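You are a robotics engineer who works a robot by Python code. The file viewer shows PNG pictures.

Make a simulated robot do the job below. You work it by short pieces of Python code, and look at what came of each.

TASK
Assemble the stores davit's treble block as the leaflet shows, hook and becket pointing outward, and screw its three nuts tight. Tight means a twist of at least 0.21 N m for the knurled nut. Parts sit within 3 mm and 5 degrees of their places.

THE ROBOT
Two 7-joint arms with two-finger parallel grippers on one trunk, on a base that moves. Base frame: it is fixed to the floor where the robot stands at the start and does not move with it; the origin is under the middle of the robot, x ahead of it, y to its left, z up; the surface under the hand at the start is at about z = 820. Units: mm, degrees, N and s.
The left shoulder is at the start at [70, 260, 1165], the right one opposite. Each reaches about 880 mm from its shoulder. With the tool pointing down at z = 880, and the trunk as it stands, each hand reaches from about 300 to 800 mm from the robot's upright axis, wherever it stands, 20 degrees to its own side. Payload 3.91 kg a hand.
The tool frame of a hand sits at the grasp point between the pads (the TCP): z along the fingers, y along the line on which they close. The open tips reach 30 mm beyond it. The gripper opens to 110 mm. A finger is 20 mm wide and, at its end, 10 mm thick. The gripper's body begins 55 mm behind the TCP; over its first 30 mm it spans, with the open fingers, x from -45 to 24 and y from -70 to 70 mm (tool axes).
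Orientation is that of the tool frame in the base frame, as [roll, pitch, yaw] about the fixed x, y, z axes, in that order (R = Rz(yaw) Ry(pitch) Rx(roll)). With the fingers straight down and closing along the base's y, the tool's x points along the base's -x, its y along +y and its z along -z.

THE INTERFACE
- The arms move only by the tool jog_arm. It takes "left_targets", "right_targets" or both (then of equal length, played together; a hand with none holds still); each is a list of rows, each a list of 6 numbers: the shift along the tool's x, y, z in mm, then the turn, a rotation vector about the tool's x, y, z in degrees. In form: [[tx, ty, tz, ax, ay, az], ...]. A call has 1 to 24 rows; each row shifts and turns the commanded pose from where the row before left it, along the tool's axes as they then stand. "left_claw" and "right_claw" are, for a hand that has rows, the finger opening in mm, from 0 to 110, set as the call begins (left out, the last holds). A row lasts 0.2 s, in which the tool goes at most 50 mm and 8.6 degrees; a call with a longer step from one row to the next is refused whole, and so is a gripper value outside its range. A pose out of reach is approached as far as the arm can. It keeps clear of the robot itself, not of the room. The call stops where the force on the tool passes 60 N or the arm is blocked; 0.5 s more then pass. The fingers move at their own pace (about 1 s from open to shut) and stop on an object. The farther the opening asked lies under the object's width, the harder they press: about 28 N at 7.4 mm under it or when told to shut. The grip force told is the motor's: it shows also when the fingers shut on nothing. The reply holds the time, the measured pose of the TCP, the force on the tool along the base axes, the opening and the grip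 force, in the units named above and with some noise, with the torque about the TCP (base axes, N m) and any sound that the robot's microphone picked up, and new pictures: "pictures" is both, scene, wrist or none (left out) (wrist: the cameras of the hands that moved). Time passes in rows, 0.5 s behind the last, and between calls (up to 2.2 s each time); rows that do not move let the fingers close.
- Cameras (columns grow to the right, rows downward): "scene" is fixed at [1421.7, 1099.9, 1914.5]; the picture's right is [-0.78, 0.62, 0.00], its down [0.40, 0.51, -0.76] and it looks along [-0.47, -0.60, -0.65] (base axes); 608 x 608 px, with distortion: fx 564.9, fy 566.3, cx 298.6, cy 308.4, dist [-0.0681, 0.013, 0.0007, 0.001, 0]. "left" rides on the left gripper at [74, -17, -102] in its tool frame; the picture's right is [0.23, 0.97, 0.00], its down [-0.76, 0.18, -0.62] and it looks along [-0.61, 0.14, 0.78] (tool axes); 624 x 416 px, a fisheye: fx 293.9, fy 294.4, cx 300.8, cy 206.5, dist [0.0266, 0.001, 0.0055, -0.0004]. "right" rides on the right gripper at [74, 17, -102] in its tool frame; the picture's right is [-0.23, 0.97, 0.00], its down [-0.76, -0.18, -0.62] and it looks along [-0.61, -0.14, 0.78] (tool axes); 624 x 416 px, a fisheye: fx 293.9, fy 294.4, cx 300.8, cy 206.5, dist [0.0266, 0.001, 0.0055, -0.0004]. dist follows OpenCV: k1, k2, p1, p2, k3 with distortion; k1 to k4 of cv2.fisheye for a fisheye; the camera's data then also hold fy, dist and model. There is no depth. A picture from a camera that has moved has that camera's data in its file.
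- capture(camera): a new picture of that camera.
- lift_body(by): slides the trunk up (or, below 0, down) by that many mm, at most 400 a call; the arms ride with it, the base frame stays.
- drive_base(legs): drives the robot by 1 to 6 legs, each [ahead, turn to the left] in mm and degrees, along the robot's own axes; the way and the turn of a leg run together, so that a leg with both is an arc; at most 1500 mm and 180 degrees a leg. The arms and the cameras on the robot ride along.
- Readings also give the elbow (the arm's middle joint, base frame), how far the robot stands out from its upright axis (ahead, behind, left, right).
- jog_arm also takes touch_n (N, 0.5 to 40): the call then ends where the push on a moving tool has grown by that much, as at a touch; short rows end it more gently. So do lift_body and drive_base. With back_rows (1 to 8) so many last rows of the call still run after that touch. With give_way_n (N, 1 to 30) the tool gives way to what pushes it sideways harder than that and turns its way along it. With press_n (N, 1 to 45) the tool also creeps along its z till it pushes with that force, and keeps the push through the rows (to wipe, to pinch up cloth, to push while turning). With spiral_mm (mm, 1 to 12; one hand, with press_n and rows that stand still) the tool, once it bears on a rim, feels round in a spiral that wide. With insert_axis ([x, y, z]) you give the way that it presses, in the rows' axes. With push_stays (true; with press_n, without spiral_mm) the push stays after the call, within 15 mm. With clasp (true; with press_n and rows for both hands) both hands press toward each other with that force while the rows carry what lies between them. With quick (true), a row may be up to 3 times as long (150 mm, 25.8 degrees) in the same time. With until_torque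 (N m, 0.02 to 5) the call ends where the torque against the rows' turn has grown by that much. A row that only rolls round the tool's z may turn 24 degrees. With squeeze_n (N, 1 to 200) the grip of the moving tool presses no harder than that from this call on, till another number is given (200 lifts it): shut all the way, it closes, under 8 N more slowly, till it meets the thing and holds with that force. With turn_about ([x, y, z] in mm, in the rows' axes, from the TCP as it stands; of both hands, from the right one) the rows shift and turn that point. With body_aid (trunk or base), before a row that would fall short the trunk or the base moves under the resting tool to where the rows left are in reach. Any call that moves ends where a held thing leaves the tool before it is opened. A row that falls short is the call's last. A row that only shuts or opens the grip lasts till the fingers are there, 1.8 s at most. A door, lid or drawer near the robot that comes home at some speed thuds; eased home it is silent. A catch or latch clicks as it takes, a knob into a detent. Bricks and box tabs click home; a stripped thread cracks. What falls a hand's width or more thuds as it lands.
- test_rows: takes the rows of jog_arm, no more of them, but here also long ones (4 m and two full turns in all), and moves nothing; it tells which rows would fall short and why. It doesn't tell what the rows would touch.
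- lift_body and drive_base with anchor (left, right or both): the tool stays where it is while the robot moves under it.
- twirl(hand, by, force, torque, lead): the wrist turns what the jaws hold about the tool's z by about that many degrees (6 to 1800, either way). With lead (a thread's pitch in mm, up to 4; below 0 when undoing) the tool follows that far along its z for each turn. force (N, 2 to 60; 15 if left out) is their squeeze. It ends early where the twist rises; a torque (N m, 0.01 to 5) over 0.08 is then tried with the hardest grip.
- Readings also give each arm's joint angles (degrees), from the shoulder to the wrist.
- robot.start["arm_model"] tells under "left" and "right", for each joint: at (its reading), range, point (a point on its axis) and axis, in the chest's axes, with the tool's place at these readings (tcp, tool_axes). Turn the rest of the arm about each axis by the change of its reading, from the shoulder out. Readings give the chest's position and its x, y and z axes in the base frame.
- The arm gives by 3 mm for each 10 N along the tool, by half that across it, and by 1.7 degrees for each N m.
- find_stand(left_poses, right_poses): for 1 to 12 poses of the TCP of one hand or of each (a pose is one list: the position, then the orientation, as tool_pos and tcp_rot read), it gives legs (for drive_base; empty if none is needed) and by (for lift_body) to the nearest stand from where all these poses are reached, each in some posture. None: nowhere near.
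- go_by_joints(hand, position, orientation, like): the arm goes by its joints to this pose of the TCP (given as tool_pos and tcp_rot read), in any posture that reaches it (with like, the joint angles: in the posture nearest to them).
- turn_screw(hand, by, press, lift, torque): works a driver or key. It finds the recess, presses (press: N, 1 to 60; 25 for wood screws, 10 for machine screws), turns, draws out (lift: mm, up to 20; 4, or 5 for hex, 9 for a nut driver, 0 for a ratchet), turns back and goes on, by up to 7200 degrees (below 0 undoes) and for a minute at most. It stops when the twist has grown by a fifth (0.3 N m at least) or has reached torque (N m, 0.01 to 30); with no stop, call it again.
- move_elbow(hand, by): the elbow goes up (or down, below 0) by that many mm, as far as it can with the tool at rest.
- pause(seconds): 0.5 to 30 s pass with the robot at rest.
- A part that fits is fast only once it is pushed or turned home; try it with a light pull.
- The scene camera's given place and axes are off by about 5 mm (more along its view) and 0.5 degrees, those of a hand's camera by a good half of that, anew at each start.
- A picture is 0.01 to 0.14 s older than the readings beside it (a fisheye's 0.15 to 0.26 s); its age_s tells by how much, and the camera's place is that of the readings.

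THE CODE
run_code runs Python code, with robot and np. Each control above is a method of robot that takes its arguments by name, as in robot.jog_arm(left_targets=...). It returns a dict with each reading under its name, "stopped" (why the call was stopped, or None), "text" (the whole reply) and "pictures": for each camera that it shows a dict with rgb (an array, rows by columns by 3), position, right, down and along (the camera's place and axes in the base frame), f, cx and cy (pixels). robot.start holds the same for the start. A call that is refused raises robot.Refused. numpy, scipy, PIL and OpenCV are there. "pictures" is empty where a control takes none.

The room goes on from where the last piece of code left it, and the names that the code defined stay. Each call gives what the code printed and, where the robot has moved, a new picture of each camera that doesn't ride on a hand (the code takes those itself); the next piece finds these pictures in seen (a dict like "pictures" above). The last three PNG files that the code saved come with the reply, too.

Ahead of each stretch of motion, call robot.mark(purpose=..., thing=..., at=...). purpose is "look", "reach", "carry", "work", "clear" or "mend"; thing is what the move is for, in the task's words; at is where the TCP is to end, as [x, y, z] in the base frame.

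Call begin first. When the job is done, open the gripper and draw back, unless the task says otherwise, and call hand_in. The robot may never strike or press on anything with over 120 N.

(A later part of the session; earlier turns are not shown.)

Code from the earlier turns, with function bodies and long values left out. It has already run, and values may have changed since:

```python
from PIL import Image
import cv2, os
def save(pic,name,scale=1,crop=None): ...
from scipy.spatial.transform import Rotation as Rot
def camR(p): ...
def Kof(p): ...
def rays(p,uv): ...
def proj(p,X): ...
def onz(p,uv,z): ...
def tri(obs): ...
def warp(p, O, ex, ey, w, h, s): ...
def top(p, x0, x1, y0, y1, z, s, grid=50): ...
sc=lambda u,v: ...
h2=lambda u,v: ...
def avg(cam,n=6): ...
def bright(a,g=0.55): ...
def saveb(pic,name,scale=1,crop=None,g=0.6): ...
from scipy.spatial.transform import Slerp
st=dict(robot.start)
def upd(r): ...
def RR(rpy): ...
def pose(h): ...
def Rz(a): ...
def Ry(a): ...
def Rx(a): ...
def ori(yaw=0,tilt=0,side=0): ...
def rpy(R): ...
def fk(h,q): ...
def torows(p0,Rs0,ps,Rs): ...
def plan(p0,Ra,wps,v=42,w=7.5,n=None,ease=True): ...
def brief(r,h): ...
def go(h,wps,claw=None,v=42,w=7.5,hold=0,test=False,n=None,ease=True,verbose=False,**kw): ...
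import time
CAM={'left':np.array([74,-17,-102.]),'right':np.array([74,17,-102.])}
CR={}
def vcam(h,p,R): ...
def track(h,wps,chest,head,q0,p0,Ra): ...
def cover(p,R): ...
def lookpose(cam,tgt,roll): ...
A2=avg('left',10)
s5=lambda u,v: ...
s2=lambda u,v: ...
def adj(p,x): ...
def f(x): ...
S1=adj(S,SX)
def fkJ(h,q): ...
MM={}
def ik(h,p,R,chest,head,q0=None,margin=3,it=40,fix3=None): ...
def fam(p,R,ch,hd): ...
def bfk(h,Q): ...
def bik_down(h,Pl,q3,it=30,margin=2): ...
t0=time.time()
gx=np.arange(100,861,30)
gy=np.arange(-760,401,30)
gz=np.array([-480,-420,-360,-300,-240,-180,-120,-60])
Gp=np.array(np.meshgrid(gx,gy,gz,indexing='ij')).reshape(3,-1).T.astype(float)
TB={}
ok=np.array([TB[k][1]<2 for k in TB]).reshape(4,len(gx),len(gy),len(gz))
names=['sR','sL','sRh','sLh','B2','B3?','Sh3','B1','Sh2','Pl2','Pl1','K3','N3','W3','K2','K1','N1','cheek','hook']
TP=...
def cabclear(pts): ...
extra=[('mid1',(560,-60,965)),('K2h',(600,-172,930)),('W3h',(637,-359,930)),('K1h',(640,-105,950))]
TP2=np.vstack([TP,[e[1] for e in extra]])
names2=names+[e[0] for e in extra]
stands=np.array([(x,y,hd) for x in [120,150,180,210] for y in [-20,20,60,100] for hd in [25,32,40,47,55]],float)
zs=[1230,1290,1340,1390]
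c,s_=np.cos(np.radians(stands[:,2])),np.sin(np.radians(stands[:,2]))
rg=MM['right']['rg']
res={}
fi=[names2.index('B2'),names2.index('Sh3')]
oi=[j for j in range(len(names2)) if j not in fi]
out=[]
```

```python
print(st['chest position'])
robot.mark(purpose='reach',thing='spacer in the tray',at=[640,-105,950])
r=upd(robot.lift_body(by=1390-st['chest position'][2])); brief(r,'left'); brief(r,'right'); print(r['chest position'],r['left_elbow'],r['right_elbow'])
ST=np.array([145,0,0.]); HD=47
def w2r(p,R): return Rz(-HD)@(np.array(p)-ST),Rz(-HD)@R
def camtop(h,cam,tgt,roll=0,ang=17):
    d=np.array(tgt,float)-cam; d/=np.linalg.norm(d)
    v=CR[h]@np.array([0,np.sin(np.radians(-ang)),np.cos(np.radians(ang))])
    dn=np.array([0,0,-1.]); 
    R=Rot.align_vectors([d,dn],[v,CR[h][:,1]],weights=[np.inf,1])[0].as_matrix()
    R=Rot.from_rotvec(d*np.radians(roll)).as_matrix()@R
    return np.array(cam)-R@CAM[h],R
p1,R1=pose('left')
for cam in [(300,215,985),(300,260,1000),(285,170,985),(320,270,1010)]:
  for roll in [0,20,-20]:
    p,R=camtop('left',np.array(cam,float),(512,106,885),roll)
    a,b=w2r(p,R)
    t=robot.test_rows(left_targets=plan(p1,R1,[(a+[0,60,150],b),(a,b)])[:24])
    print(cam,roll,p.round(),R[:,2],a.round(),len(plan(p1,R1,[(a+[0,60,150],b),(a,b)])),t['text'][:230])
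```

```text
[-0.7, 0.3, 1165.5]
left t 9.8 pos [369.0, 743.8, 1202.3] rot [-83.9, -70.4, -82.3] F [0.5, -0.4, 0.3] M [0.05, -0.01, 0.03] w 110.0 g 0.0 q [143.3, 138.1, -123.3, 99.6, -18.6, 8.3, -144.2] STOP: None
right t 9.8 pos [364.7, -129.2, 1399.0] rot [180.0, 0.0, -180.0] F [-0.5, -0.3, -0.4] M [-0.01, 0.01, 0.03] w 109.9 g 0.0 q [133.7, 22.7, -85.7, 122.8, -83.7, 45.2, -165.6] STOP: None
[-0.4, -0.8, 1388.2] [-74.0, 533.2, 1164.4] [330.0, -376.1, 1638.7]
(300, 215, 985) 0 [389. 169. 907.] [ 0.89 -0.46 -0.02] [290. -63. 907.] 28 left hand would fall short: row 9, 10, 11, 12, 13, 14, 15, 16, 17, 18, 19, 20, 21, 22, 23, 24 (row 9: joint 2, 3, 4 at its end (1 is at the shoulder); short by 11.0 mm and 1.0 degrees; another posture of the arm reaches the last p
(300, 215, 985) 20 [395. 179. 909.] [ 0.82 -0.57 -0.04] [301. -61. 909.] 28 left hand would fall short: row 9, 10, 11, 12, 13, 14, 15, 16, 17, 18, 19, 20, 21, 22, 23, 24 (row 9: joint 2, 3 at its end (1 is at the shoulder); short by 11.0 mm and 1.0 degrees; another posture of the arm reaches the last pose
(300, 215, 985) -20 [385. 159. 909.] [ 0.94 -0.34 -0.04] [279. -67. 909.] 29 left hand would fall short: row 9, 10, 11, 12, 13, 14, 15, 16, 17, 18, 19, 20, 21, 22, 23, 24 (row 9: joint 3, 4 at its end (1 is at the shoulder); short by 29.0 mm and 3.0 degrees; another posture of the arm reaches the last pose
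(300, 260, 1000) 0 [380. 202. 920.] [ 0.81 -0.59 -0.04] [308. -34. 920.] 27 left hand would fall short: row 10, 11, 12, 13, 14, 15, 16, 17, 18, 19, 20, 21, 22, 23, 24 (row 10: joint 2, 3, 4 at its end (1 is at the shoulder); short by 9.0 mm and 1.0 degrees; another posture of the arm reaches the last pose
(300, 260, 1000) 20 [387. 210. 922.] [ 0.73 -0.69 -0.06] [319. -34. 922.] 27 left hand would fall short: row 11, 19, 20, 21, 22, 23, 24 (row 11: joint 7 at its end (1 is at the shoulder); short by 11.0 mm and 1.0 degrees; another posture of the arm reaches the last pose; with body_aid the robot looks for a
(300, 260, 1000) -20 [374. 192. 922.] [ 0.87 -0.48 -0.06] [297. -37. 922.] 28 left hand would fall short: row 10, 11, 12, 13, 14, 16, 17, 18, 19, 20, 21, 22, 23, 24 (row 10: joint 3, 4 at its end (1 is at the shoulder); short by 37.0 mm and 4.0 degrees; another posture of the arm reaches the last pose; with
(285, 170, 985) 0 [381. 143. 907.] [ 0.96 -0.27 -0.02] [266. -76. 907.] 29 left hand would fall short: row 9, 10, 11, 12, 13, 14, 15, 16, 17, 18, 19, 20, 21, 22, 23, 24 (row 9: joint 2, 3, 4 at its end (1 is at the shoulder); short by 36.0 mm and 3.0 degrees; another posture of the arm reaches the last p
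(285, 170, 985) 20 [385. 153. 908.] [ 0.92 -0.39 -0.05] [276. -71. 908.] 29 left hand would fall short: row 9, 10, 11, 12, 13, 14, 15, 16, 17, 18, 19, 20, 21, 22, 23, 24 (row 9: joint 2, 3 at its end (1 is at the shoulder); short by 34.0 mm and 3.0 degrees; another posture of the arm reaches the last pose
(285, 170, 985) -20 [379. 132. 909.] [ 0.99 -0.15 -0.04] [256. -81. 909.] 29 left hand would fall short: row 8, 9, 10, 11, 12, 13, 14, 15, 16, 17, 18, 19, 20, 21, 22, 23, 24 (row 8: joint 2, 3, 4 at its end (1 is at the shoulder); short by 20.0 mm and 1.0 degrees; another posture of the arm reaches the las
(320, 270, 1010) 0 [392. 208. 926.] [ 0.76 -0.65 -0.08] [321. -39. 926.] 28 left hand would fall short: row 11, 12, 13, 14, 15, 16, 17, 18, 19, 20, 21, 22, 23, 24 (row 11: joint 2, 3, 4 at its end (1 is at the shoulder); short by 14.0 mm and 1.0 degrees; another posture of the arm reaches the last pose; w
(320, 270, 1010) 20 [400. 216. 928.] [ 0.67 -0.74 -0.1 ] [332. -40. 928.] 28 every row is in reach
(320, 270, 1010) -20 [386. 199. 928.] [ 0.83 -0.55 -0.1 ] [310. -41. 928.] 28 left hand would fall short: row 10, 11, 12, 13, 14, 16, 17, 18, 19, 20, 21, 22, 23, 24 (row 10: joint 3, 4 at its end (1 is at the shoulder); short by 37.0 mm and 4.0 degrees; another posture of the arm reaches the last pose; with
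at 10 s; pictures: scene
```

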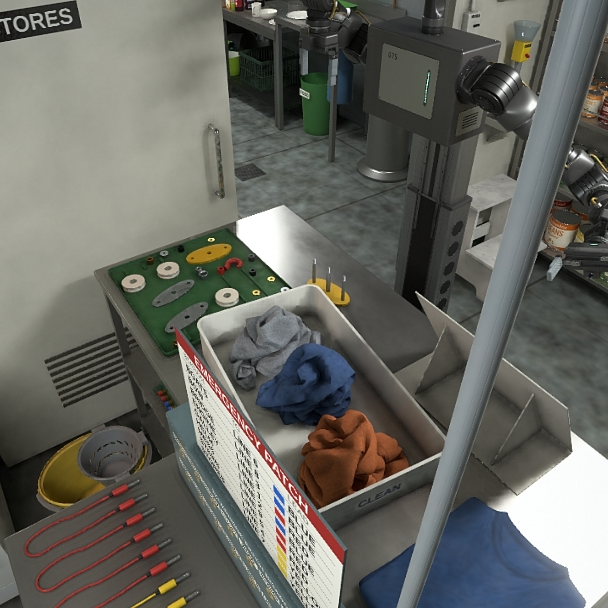

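```python
R2=avg('right',8)
Image.fromarray(top(R2,450,1050,-470,230,827,2)).save('t.png')
def testw(h,wps,p0=None,R0_=None,k=2.2):
    p,R=pose(h); rows=plan(p,R,wps)
    if len(rows)>24:
        # merge into 24 longer rows
        ps=[];Rs=[];a,b=p.copy(),R.copy()
        for r in rows:
            a=a+b@np.array(r[:3]); b=b@Rot.from_rotvec(np.radians(r[3:])).as_matrix(); ps.append(a);Rs.append(b)
        ii=np.linspace(0,len(rows)-1,25).round().astype(int)[1:]
        rows=torows(p,R,[ps[i] for i in ii],[Rs[i] for i in ii])
    return robot.test_rows(**{h+'_targets':rows})['text']
for cam in [(300,215,985),(300,260,1000),(285,170,985),(320,270,1010)]:
  for roll in [0,25,45]:
    p,R=camtop('left',np.array(cam,float),(512,106,885),roll)
    a,b=w2r(p,R)
    Rm=Slerp([0,1],Rot.from_matrix([R1,b]))([0.4,0.75]).as_matrix()
    wp=[([480,480,1100],Rm[0]),([430,200,1020],Rm[1]),(a,b)]
    print(cam,roll,testw('left',wp)[:200])
```

```text
(300, 215, 985) 0 every row is in reach
(300, 215, 985) 25 every row is in reach
(300, 215, 985) 45 left hand would fall short: row 18, 19, 20, 21, 22 (row 18: joint 3, 7 at its end (1 is at the shoulder); short by 32.0 mm and 3.0 degrees; another posture of the arm reaches the last pose; with body_
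(300, 260, 1000) 0 every row is in reach
(300, 260, 1000) 25 every row is in reach
(300, 260, 1000) 45 left hand would fall short: row 19, 21 (row 19: joint 3, 7 at its end (1 is at the shoulder); short by 22.0 mm and 2.0 degrees; another posture of the arm reaches the last pose; with body_aid the robo
(285, 170, 985) 0 every row is in reach
(285, 170, 985) 25 every row is in reach
(285, 170, 985) 45 left hand would fall short: row 16, 17, 18, 19, 20, 21, 22, 23 (row 16: joint 3, 7 at its end (1 is at the shoulder); short by 30.0 mm and 2.0 degrees; another posture of the arm reaches the last pose
(320, 270, 1010) 0 every row is in reach
(320, 270, 1010) 25 every row is in reach
(320, 270, 1010) 45 every row is in reach
at 10 s; pictures: scene, t.png
```

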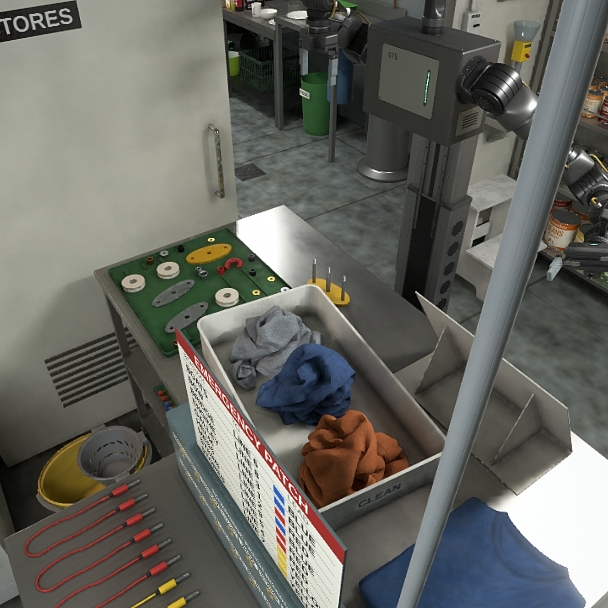

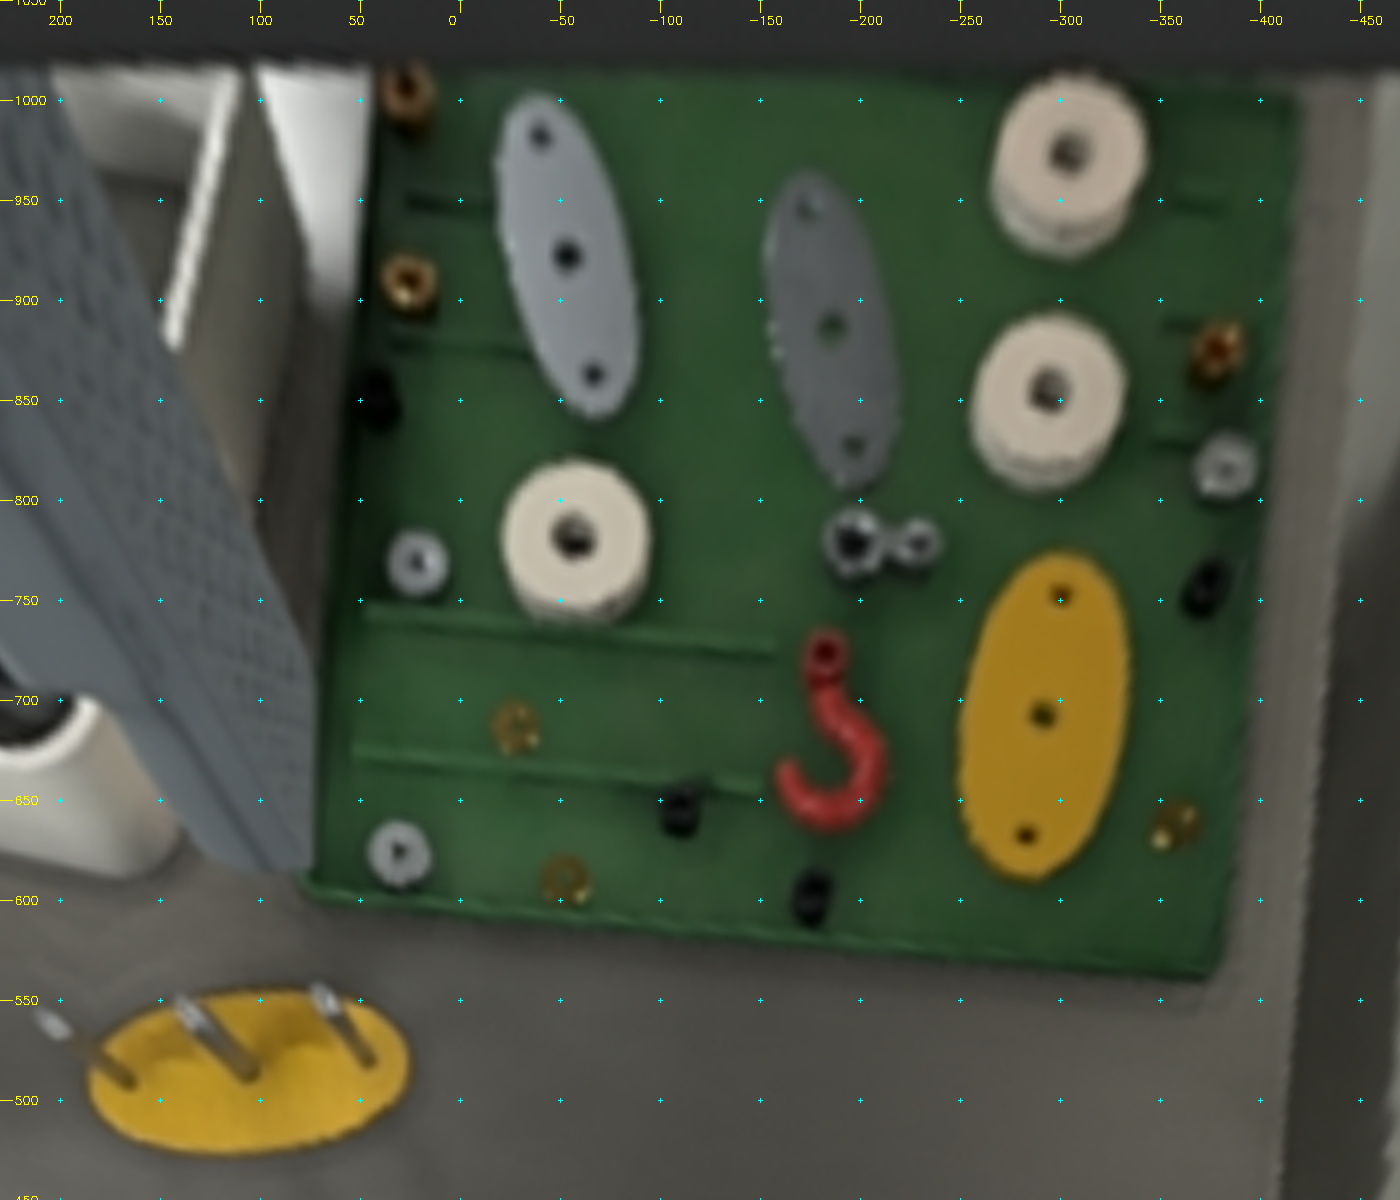

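```python
def go2(wl,wr,lclaw=None,rclaw=None,**kw):
    pl,Rl=pose('left'); pr,Rr_=pose('right')
    n=max(len(plan(pl,Rl,wl)),len(plan(pr,Rr_,wr)))
    a=plan(pl,Rl,wl,n=n); b=plan(pr,Rr_,wr,n=n); assert len(a)==len(b)
    for i in range(0,n,24):
        k=dict(left_targets=a[i:i+24],right_targets=b[i:i+24])
        if i==0:
            if lclaw is not None: k['left_claw']=lclaw
            if rclaw is not None: k['right_claw']=rclaw
        r=upd(robot.jog_arm(**k,**kw))
        if r['stopped']: break
    brief(r,'left'); brief(r,'right'); print('elbows',r['left_elbow'],r['right_elbow'],'chest',r['chest position']); return r
WP,WR=camtop('left',np.array((295,215,985.)),(512,106,888),8)
a,b=w2r(WP,WR)
p1,R1=pose('left')
Rm=Slerp([0,1],Rot.from_matrix([R1,b]))([0.4,0.8]).as_matrix()
wl=[([450,490,1150],Rm[0]),([420,230,1075],Rm[1])]
print(testw('left',wl), testw('left',wl+[(a,b)]))
wr=[([400,-200,1230],ori(-100))]
k1=w2r([640,-105,950],ori(-110))
print(testw('right',wr),testw('right',wr+[k1]),k1[0])
```

```text
every row is in reach every row is in reach
every row is in reach every row is in reach [ 260.8  -433.63  950.  ]
at 10 s; pictures: scene
```

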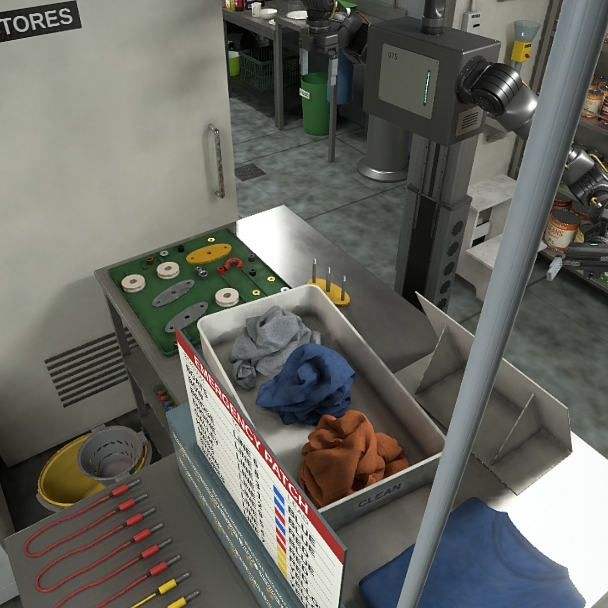

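```python
wr=[([410,-90,1200],ori(-110))]
print(testw('right',wr))
robot.mark(purpose='reach',thing='spacer in the tray',at=[640,-105,950])
r=go2(wl,wr)
print(r['stands out'])
R3=avg('right',8); save(R3,'r.png',2)
```

```text
every row is in reach
left t 16.7 pos [415.3, 227.6, 1072.3] rot [-89.7, -69.6, -149.4] F [0.5, 0.5, 0.2] M [0.02, -0.02, 0.02] w 110.0 g 0.0 q [41.9, 66.3, -102.6, 115.2, 33.7, 20.4, -151.4] STOP: None
right t 16.7 pos [409.5, -90.9, 1200.7] rot [-179.9, 0.0, 70.3] F [-0.4, 0.2, -0.1] M [0.01, -0.02, 0.0] w 109.9 g 0.0 q [114.5, 13.5, -105.3, 123.4, -69.1, 15.0, -50.9] STOP: None
elbows [184.5, 595.5, 1253.6] [413.2, -318.4, 1535.5] chest [-0.8, -0.9, 1388.4]
[487.0, 284.0, 669.0, 392.0]
at 17 s; pictures: scene, r.png
```

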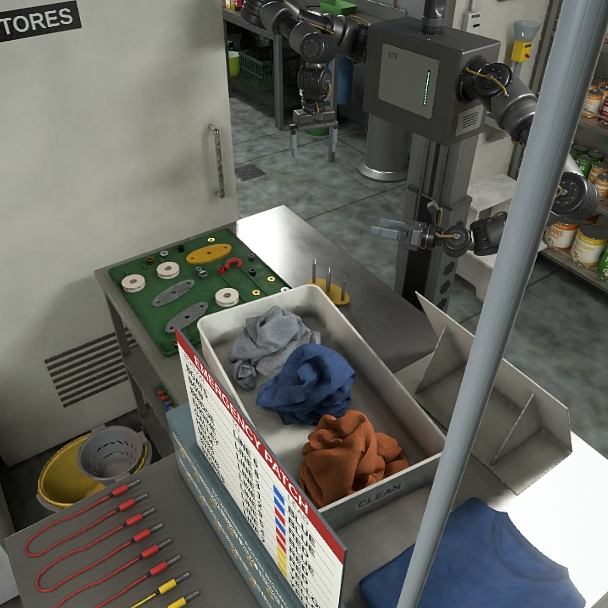

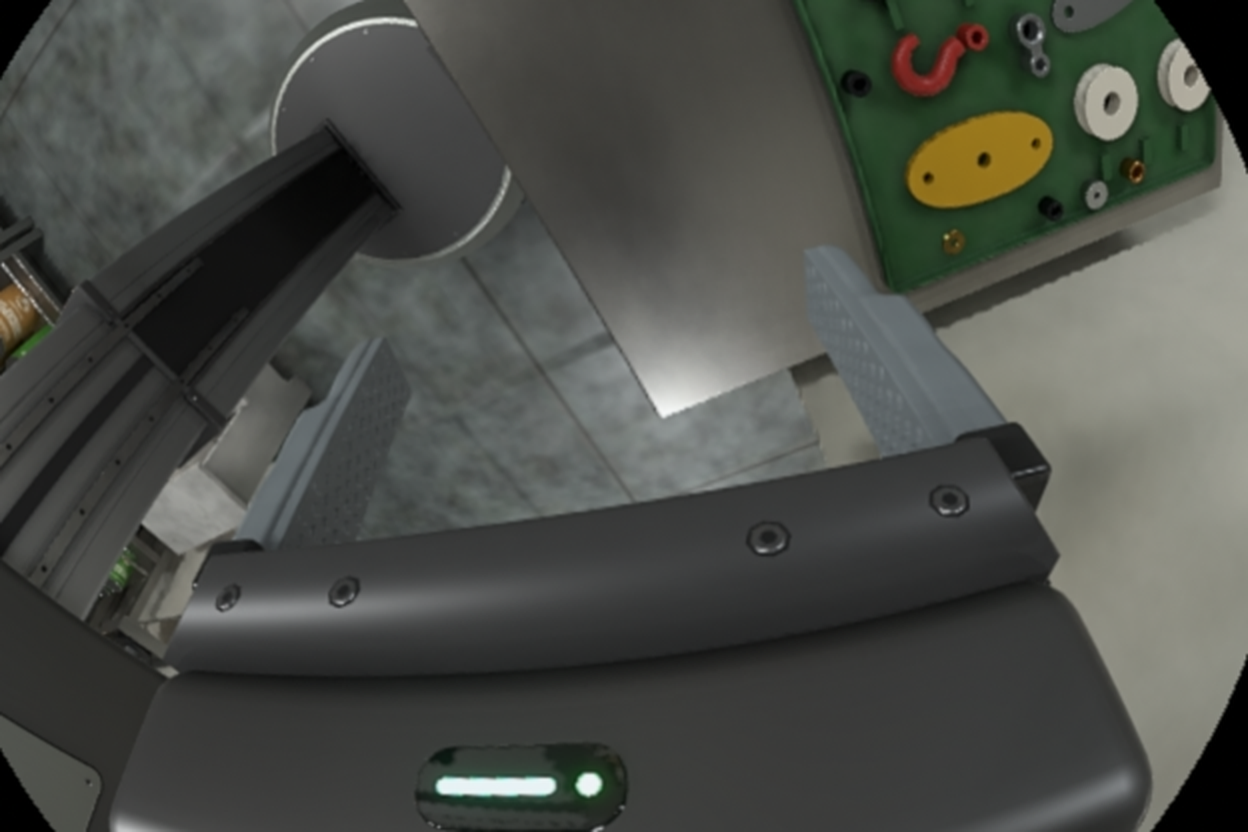

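```python
r=upd(robot.drive_base(legs=[[145,0],[0,47]])); print(r['text'])
R4=avg('right',8); save(R4,'r.png',2)
```

```text
time_s: 20.4
left_tool_pos: [257.1, 461.9, 1072.1]
left_tcp_rot: [-89.9, -69.6, -101.7]
left_wrist_force: [-0.7, 0.4, -0.1]
left_moment: [0.0, 0.02, 0.02]
left_gripper_width: 110.0
left_finger_force: 0.2
left_joint angles: [41.9, 66.4, -102.5, 115.1, 33.6, 20.5, -151.2]
left_elbow: [-168.2, 536.7, 1250.1]
right_tool_pos: [489.3, 240.0, 1200.0]
right_tcp_rot: [179.8, -0.1, 117.6]
right_wrist_force: [-0.1, 0.0, 0.3]
right_moment: [0.02, 0.01, -0.02]
right_gripper_width: 109.9
right_finger_force: 0.1
right_joint angles: [114.6, 13.5, -105.1, 123.6, -69.2, 14.8, -50.4]
right_elbow: [661.2, 90.2, 1536.2]
trunk travel left (down, up): [-899.0, 41.0]
robot x, y, heading: [143.5, 0.1, 47.5]
stands out: [488.0, 284.0, 668.0, 393.0]
chest position: [145.6, 0.1, 1388.5]
chest axes: [[0.6757, 0.7372, -0.0004], [-0.7372, 0.6757, 0.0006], [0.0007, -0.0001, 1.0]]
at 20 s; pictures: scene, r.png
```

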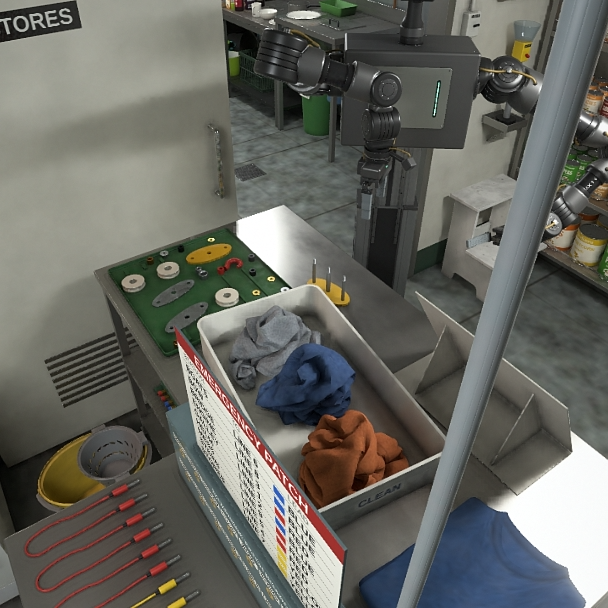

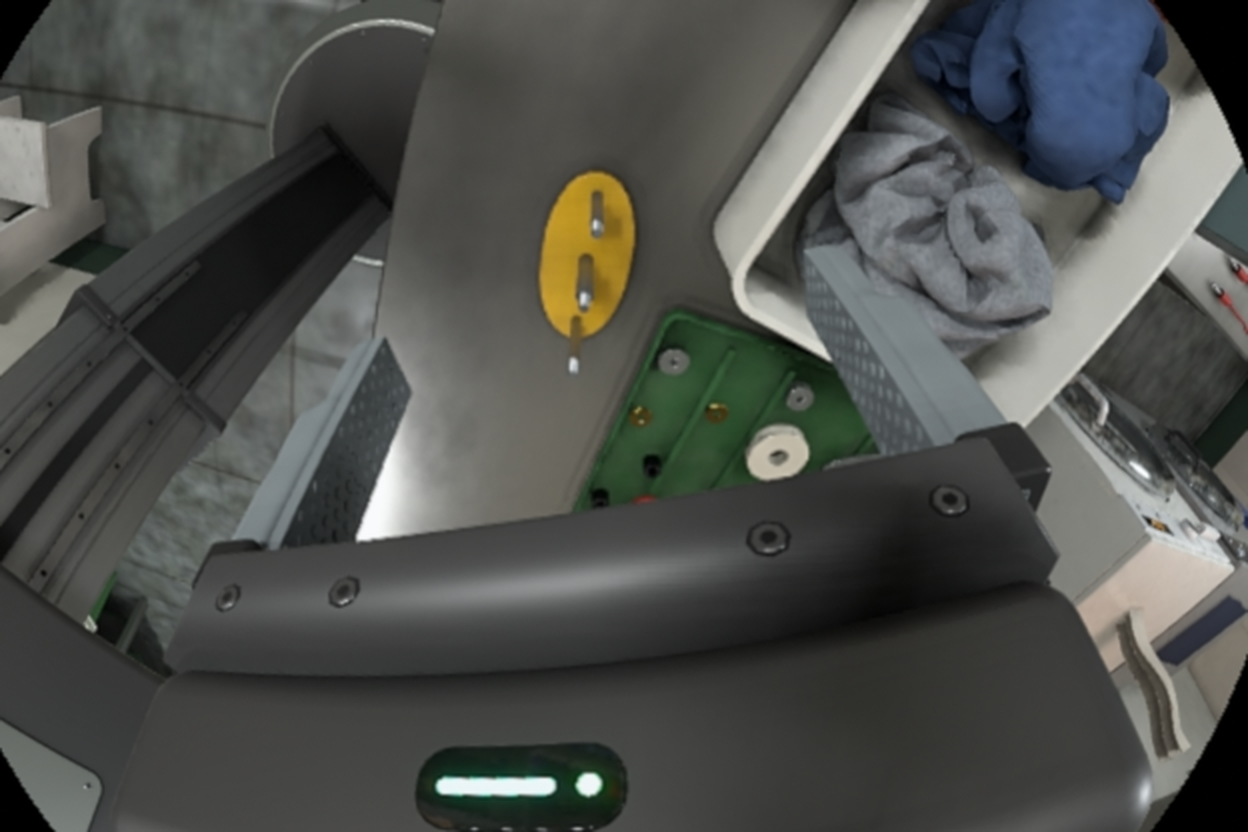

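```python
wl=[([345,290,975],Slerp([0,1],Rot.from_matrix([pose('left')[1],WR]))(0.6).as_matrix()),(WP,WR)]
wr=[([590,70,1040],ori(-75)),([640,-105,935],ori(-84))]
tl,tr=testw('left',wl),testw('right',wr); print(tl,tr)
if 'every row' in tl and 'every row' in tr:
    robot.mark(purpose='reach',thing='first spacer',at=[640,-105,935])
    r=go2(wl,wr,rclaw=44)
    R5=avg('right',8); save(R5,'r.png',2)
    L5=avg('left',8); save(L5,'l.png',2)
```

```text
every row is in reach every row is in reach
left t 23.5 pos [390.8, 173.0, 910.4] rot [-90.5, -69.8, -119.1] F [0.0, 0.3, 0.1] M [-0.01, 0.01, 0.0] w 110.0 g 0.0 q [27.9, 23.0, -108.1, 89.3, 30.0, 16.9, -167.9] STOP: None
right t 23.5 pos [638.0, -105.1, 938.7] rot [-179.7, 0.2, 96.2] F [0.0, 1.3, -0.8] M [-0.02, 0.01, -0.01] w 44.8 g 0.0 q [71.9, 75.3, -120.7, 126.9, -50.8, -30.3, -96.9] STOP: None
elbows [20.8, 425.6, 1067.8] [725.1, -285.4, 1338.6] chest [145.0, 1.4, 1391.0]
at 24 s; pictures: scene, r.png, l.png
```

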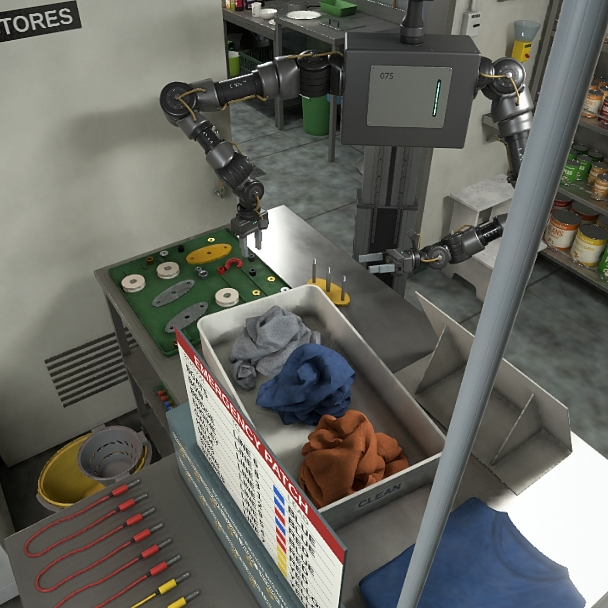

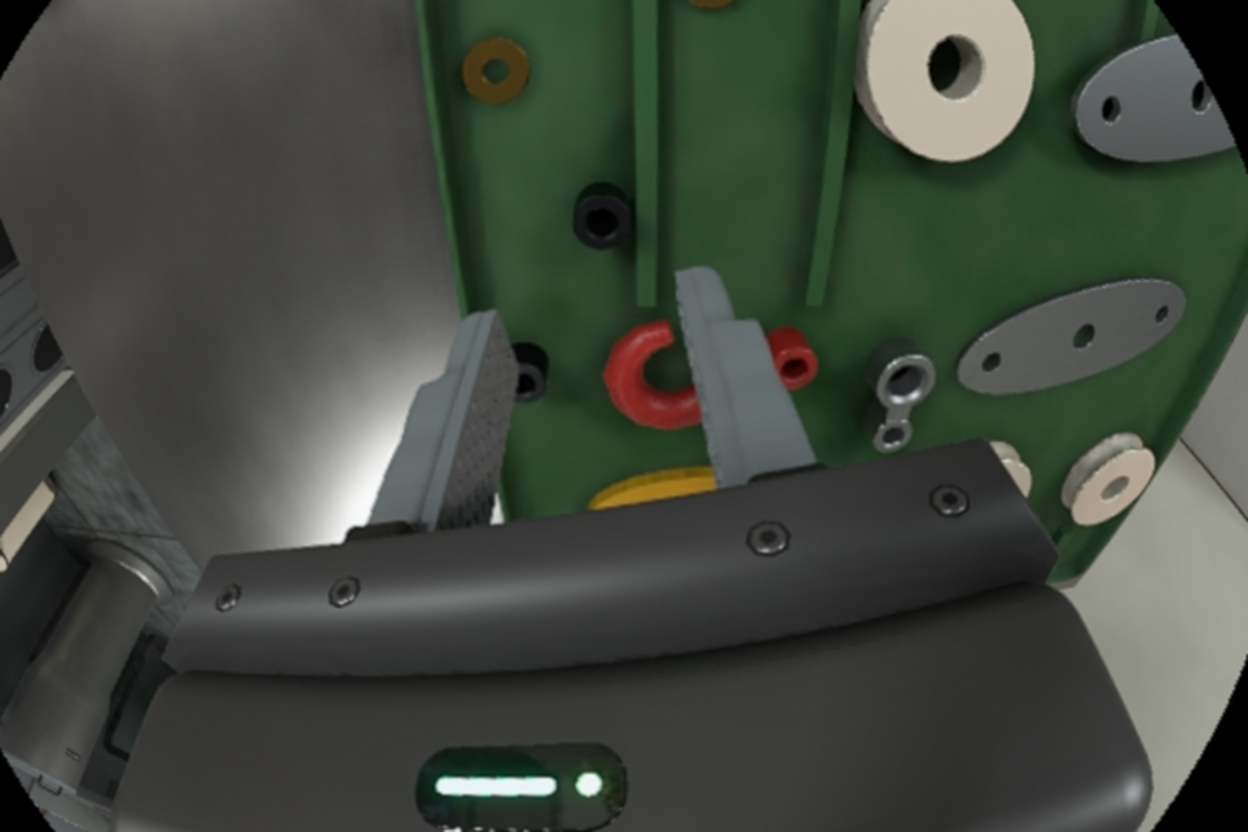

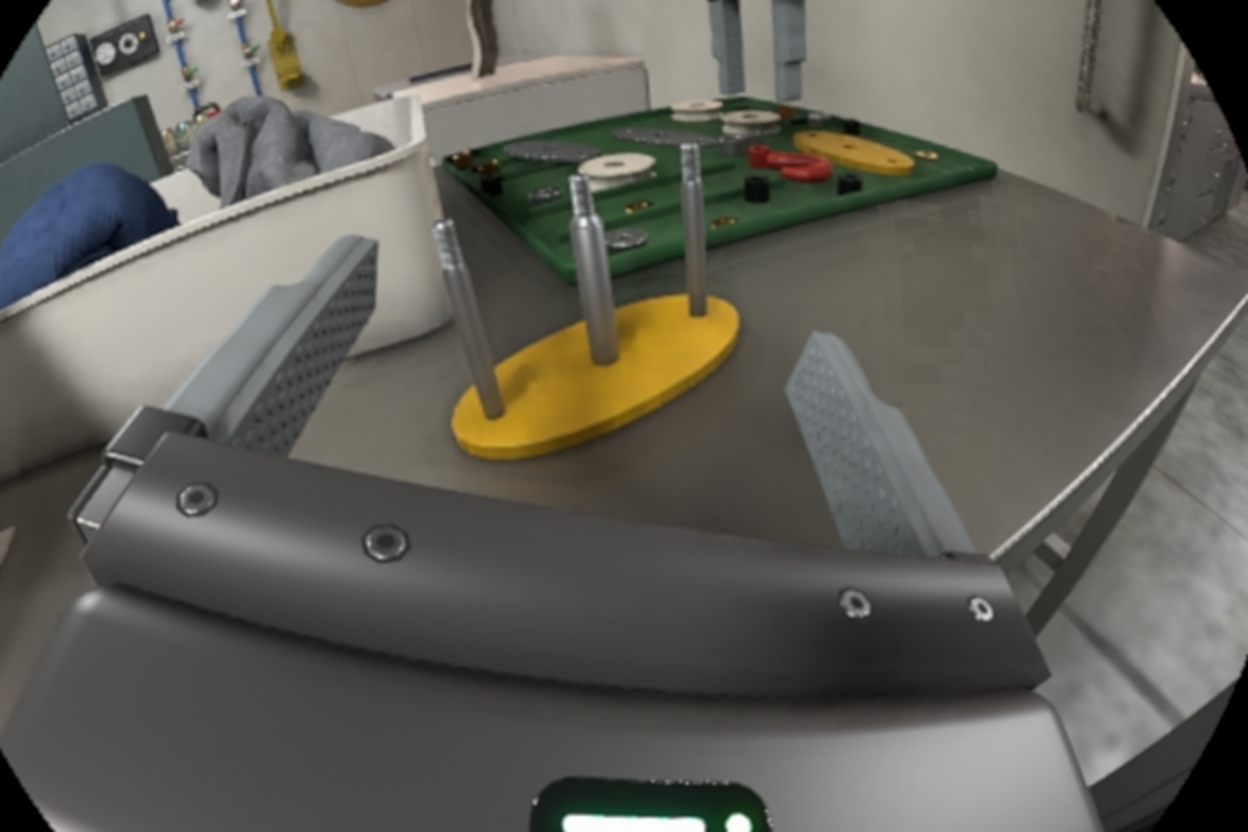

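```python
from scipy.ndimage import map_coordinates, gaussian_filter1d
def samp(p,X):
    uv=proj(p,X.reshape(-1,3)); im=p['rgb'].astype(np.float32)
    return np.stack([map_coordinates(im[...,c],[uv[:,1],uv[:,0]],order=3 if False else 1,mode='nearest') for c in range(3)],-1).reshape(X.shape[:-1]+(3,))
def fitc(p,c,r,rng=3.0,fixr=False,arc=None,n=60,it=4,U=None,gamma=1.0):
    c=np.array(c,float); A=np.linspace(0,2*np.pi,n,endpoint=False) if arc is None else np.radians(np.linspace(arc[0],arc[1],n))
    ex,ey=(np.array([1.,0,0]),np.array([0,1.,0])) if U is None else (U[:,0],U[:,1])
    D=np.cos(A)[:,None]*ex+np.sin(A)[:,None]*ey
    for k in range(it):
        t=np.linspace(-rng,rng,41); X=c+(r+t)[None,:,None]*D[:,None]
        I=255*(samp(p,X)/255)**gamma; g=np.linalg.norm(gaussian_filter1d(I,2.5,axis=1,order=1,mode='nearest'),axis=2)
        j=g[:,2:-2].argmax(1)+2; i=np.arange(n); den=g[i,j-1]-2*g[i,j]+g[i,j+1]
        off=np.clip(0.5*(g[i,j-1]-g[i,j+1])/np.where(np.abs(den)<1e-6,-1,den),-1,1); tt=t[j]+off*(t[1]-t[0])
        w=np.minimum(g[i,j],np.median(g[i,j]))*((j>2)&(j<38))
        M=np.c_[np.cos(A),np.sin(A)] if fixr else np.c_[np.cos(A),np.sin(A),np.ones(n)]
        ww=w.copy()
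        for _ in range(6):
            s=np.linalg.lstsq(M*np.sqrt(ww)[:,None],tt*np.sqrt(ww),rcond=None)[0]; e=tt-M@s; ww=w/(1+(e/(0.15*rng))**2)**2
        c=c+s[0]*ex+s[1]*ey
        if not fixr: r+=s[2]
        rng=max(rng*0.8,min(rng,1.5))
    return c,r,float(np.median(np.abs(e)))
def tile(p,c,half=20,s=7,circ=(),g=0.7):
    im=np.ascontiguousarray(bright(warp(p,[c[0]+half,c[1]+half,c[2]],[0,-1,0],[-1,0,0],2*half,2*half,s),g))
    for cc,r in circ:
        for a in np.linspace(0,2*np.pi,24,endpoint=False):
            X=np.array(cc)+r*np.array([np.cos(a),np.sin(a),0]); X=onz(p,proj(p,X),c[2])[0]
            cv2.circle(im,(int(round((c[1]+half-X[1])*s)),int(round((c[0]+half-X[0])*s))),1,(0,255,255),-1)
    return im
def sheet(ims,name,cols=5):
    h=max(i.shape[0] for i in ims); w=max(i.shape[1] for i in ims); rows=-(-len(ims)//cols)
    o=np.zeros((rows*(h+2),min(cols,len(ims))*(w+2),3),np.uint8)
    for k,i in enumerate(ims): o[k//cols*(h+2):k//cols*(h+2)+i.shape[0],k%cols*(w+2):k%cols*(w+2)+i.shape[1]]=i
    Image.fromarray(o).save(name)
Image.fromarray(bright(top(R5,570,830,-260,0,843,5,grid=20),0.7)).save('t.png')
saveb(R5,'r.png',8,(210,80,390,220),0.8)
save(L5,'l.png',7,(200,60,390,240))
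```

```text
at 24 s; pictures: t.png, r.png, l.png
```

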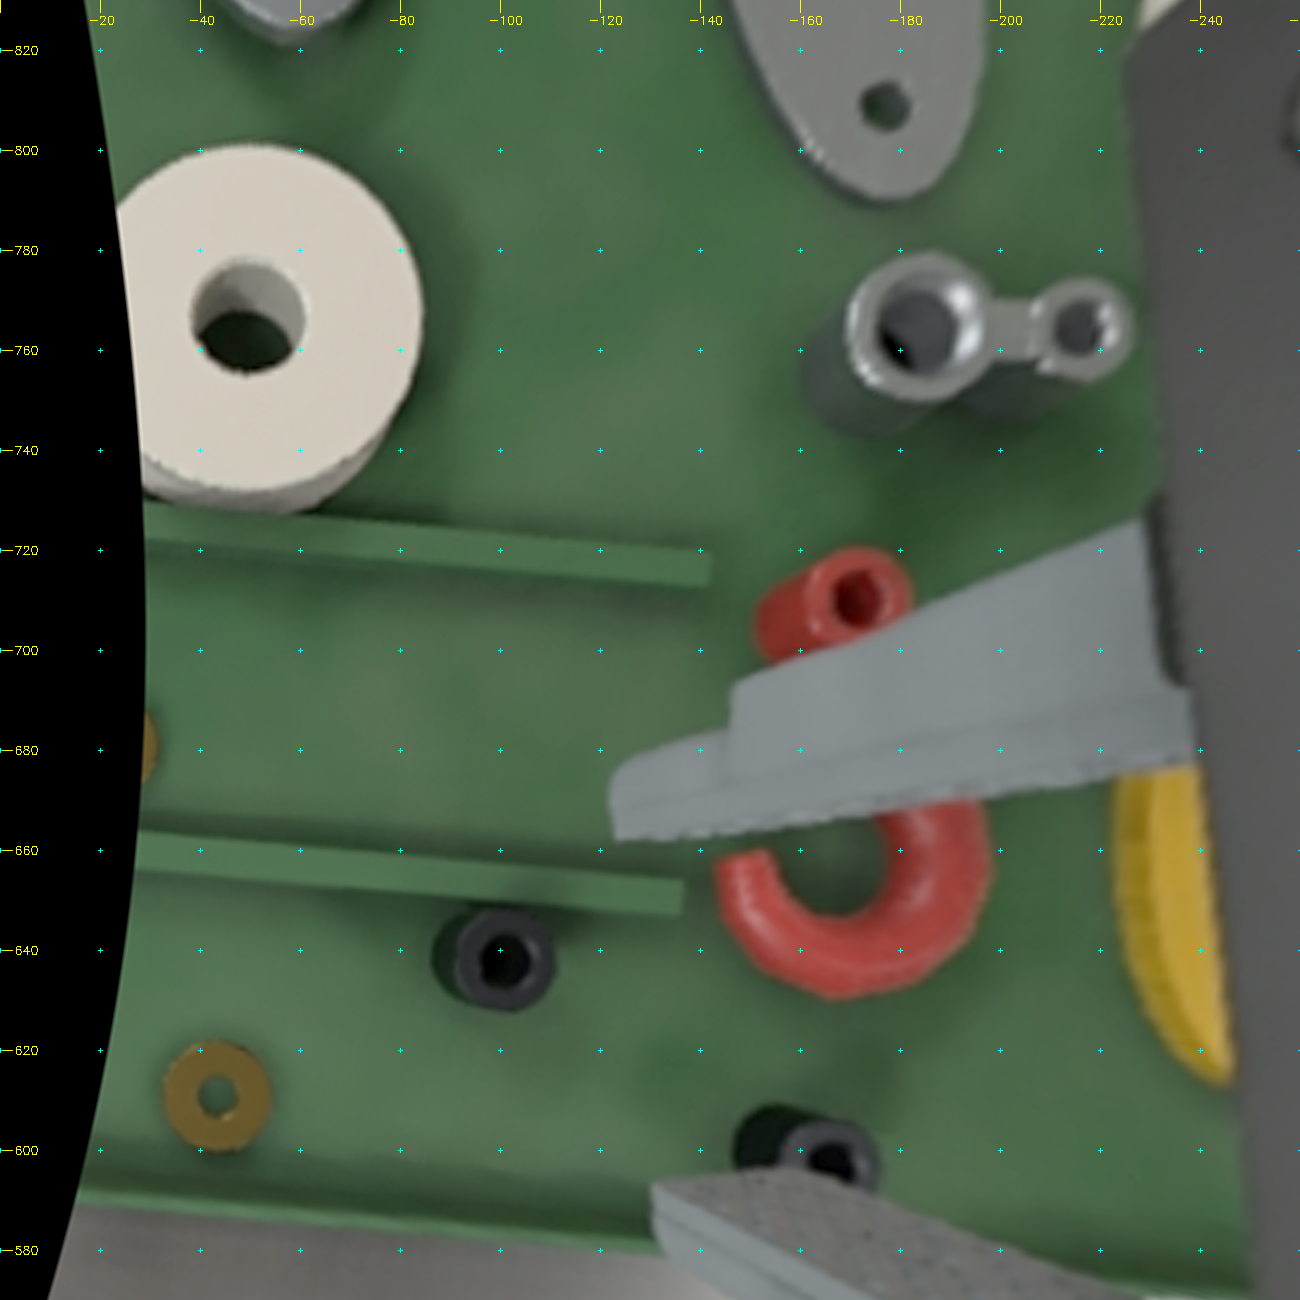

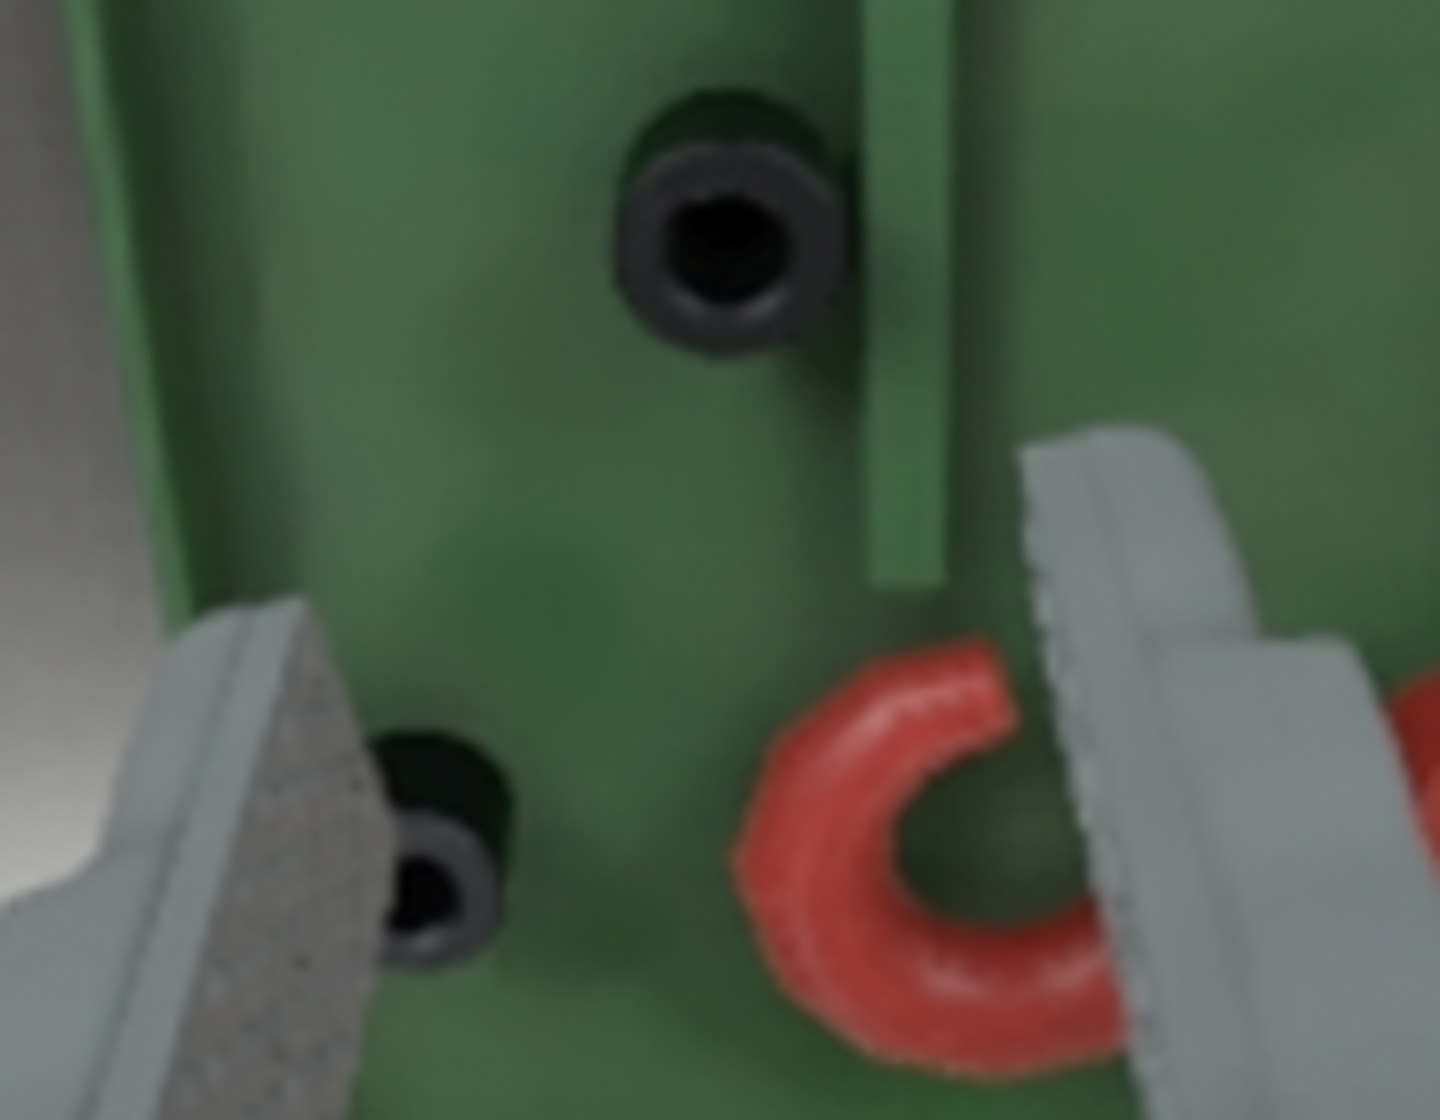

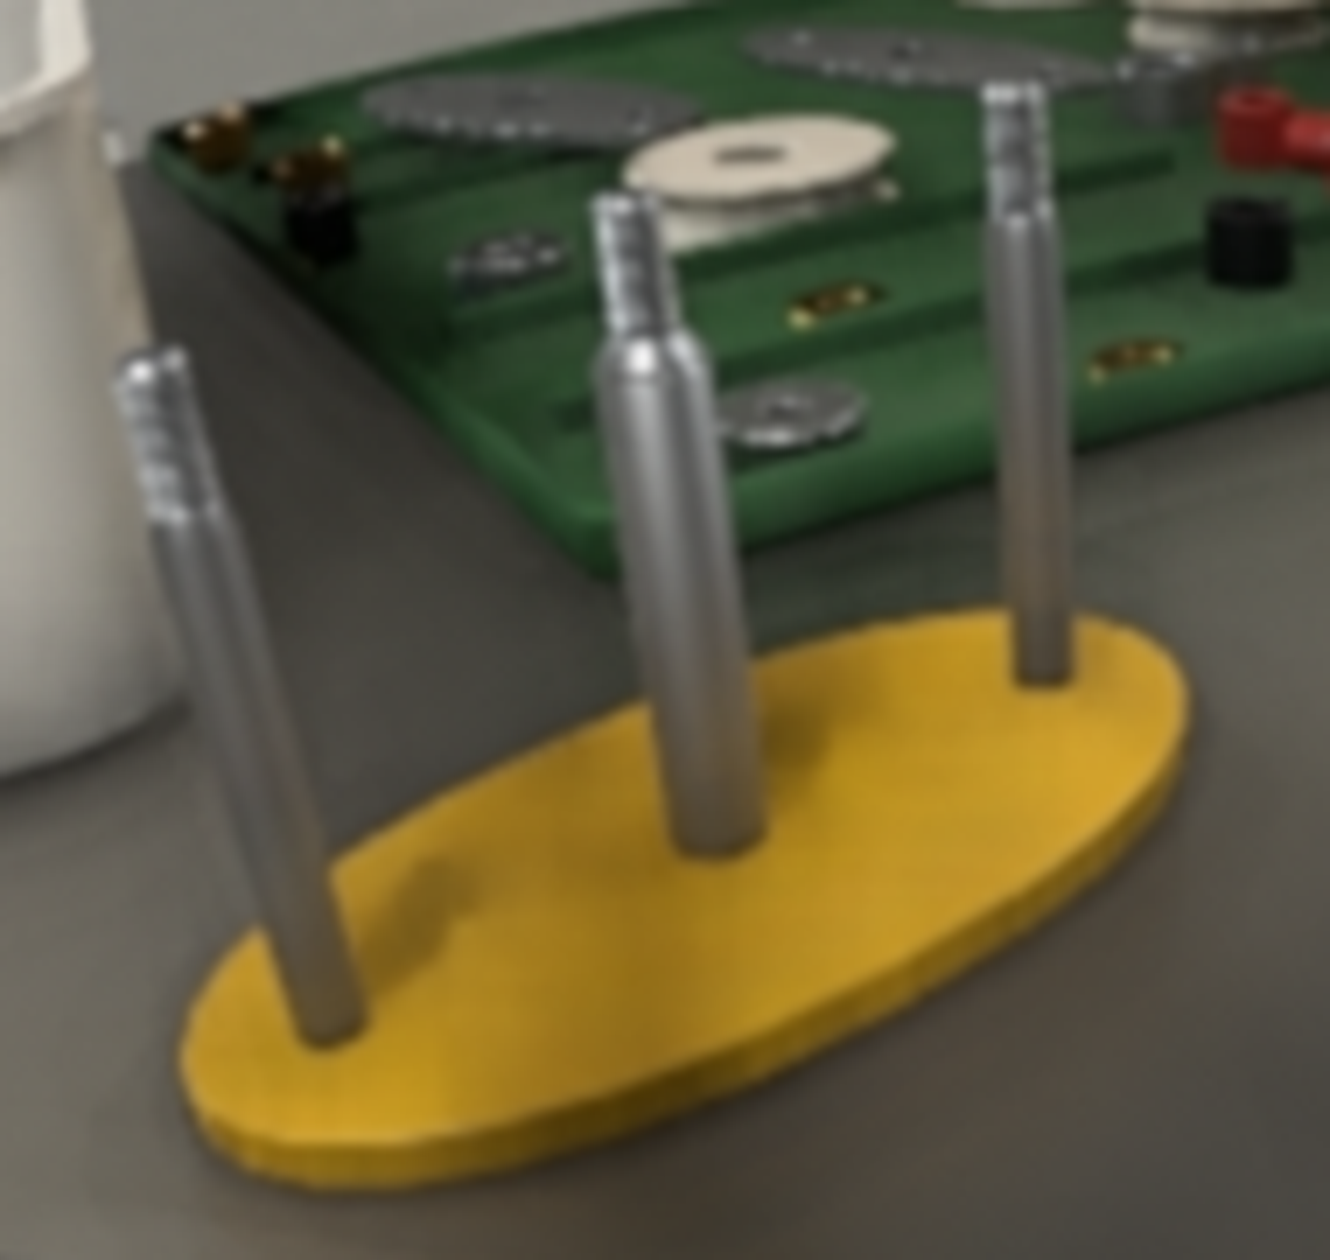

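```python
def toolpose(p,h):
    R=camR(p)@CR[h].T; return p['position']-R@CAM[h],R
def zoom(p,uvc,half=16,s=10,pts=(),g=0.8):
    u0,v0=int(round(uvc[0]))-half,int(round(uvc[1]))-half
    im=np.array(Image.fromarray(bright(p['rgb'],g)).crop((u0,v0,u0+2*half,v0+2*half)).resize((2*half*s,2*half*s),Image.BICUBIC))
    for q in pts: cv2.drawMarker(im,(int((q[0]-u0+.5)*s),int((q[1]-v0+.5)*s)),(255,0,255),cv2.MARKER_CROSS,9,1)
    cv2.putText(im,'%d,%d'%(u0,v0),(2,12),0,0.45,(255,255,0),1)
    return im
ims=[]
for p,h,w in [(R4,'right',110),(R5,'right',44.8),(R3,'right',110),(L5,'left',110),(A2,'left',110)]:
    tp,R=toolpose(p,h)
    for sy in [-1,1]:
        uv=proj(p,[tp+R@np.array([sx*10,sy*w/2,30]) for sx in (1,-1)]); print(h,w,sy,uv.ravel())
        ims.append(zoom(p,uv.mean(0),24,7,uv))
sheet(ims,'t.png',4)
```

```text
right 110 -1 [197.9  167.86 211.88 196.68]
right 110 1 [404.57 125.22 406.07 159.38]
right 44.8 -1 [253.98 154.34 265.28 185.65]
right 44.8 1 [340.85 136.28 346.62 169.97]
right 110 -1 [197.9  167.86 211.88 196.68]
right 110 1 [404.57 125.22 406.07 159.38]
left 110 -1 [197.83 125.02 196.3  159.17]
left 110 1 [404.47 167.87 390.45 196.68]
left 110 -1 [197.83 125.02 196.3  159.17]
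left 110 1 [404.47 167.87 390.45 196.68]
at 24 s; pictures: t.png
```

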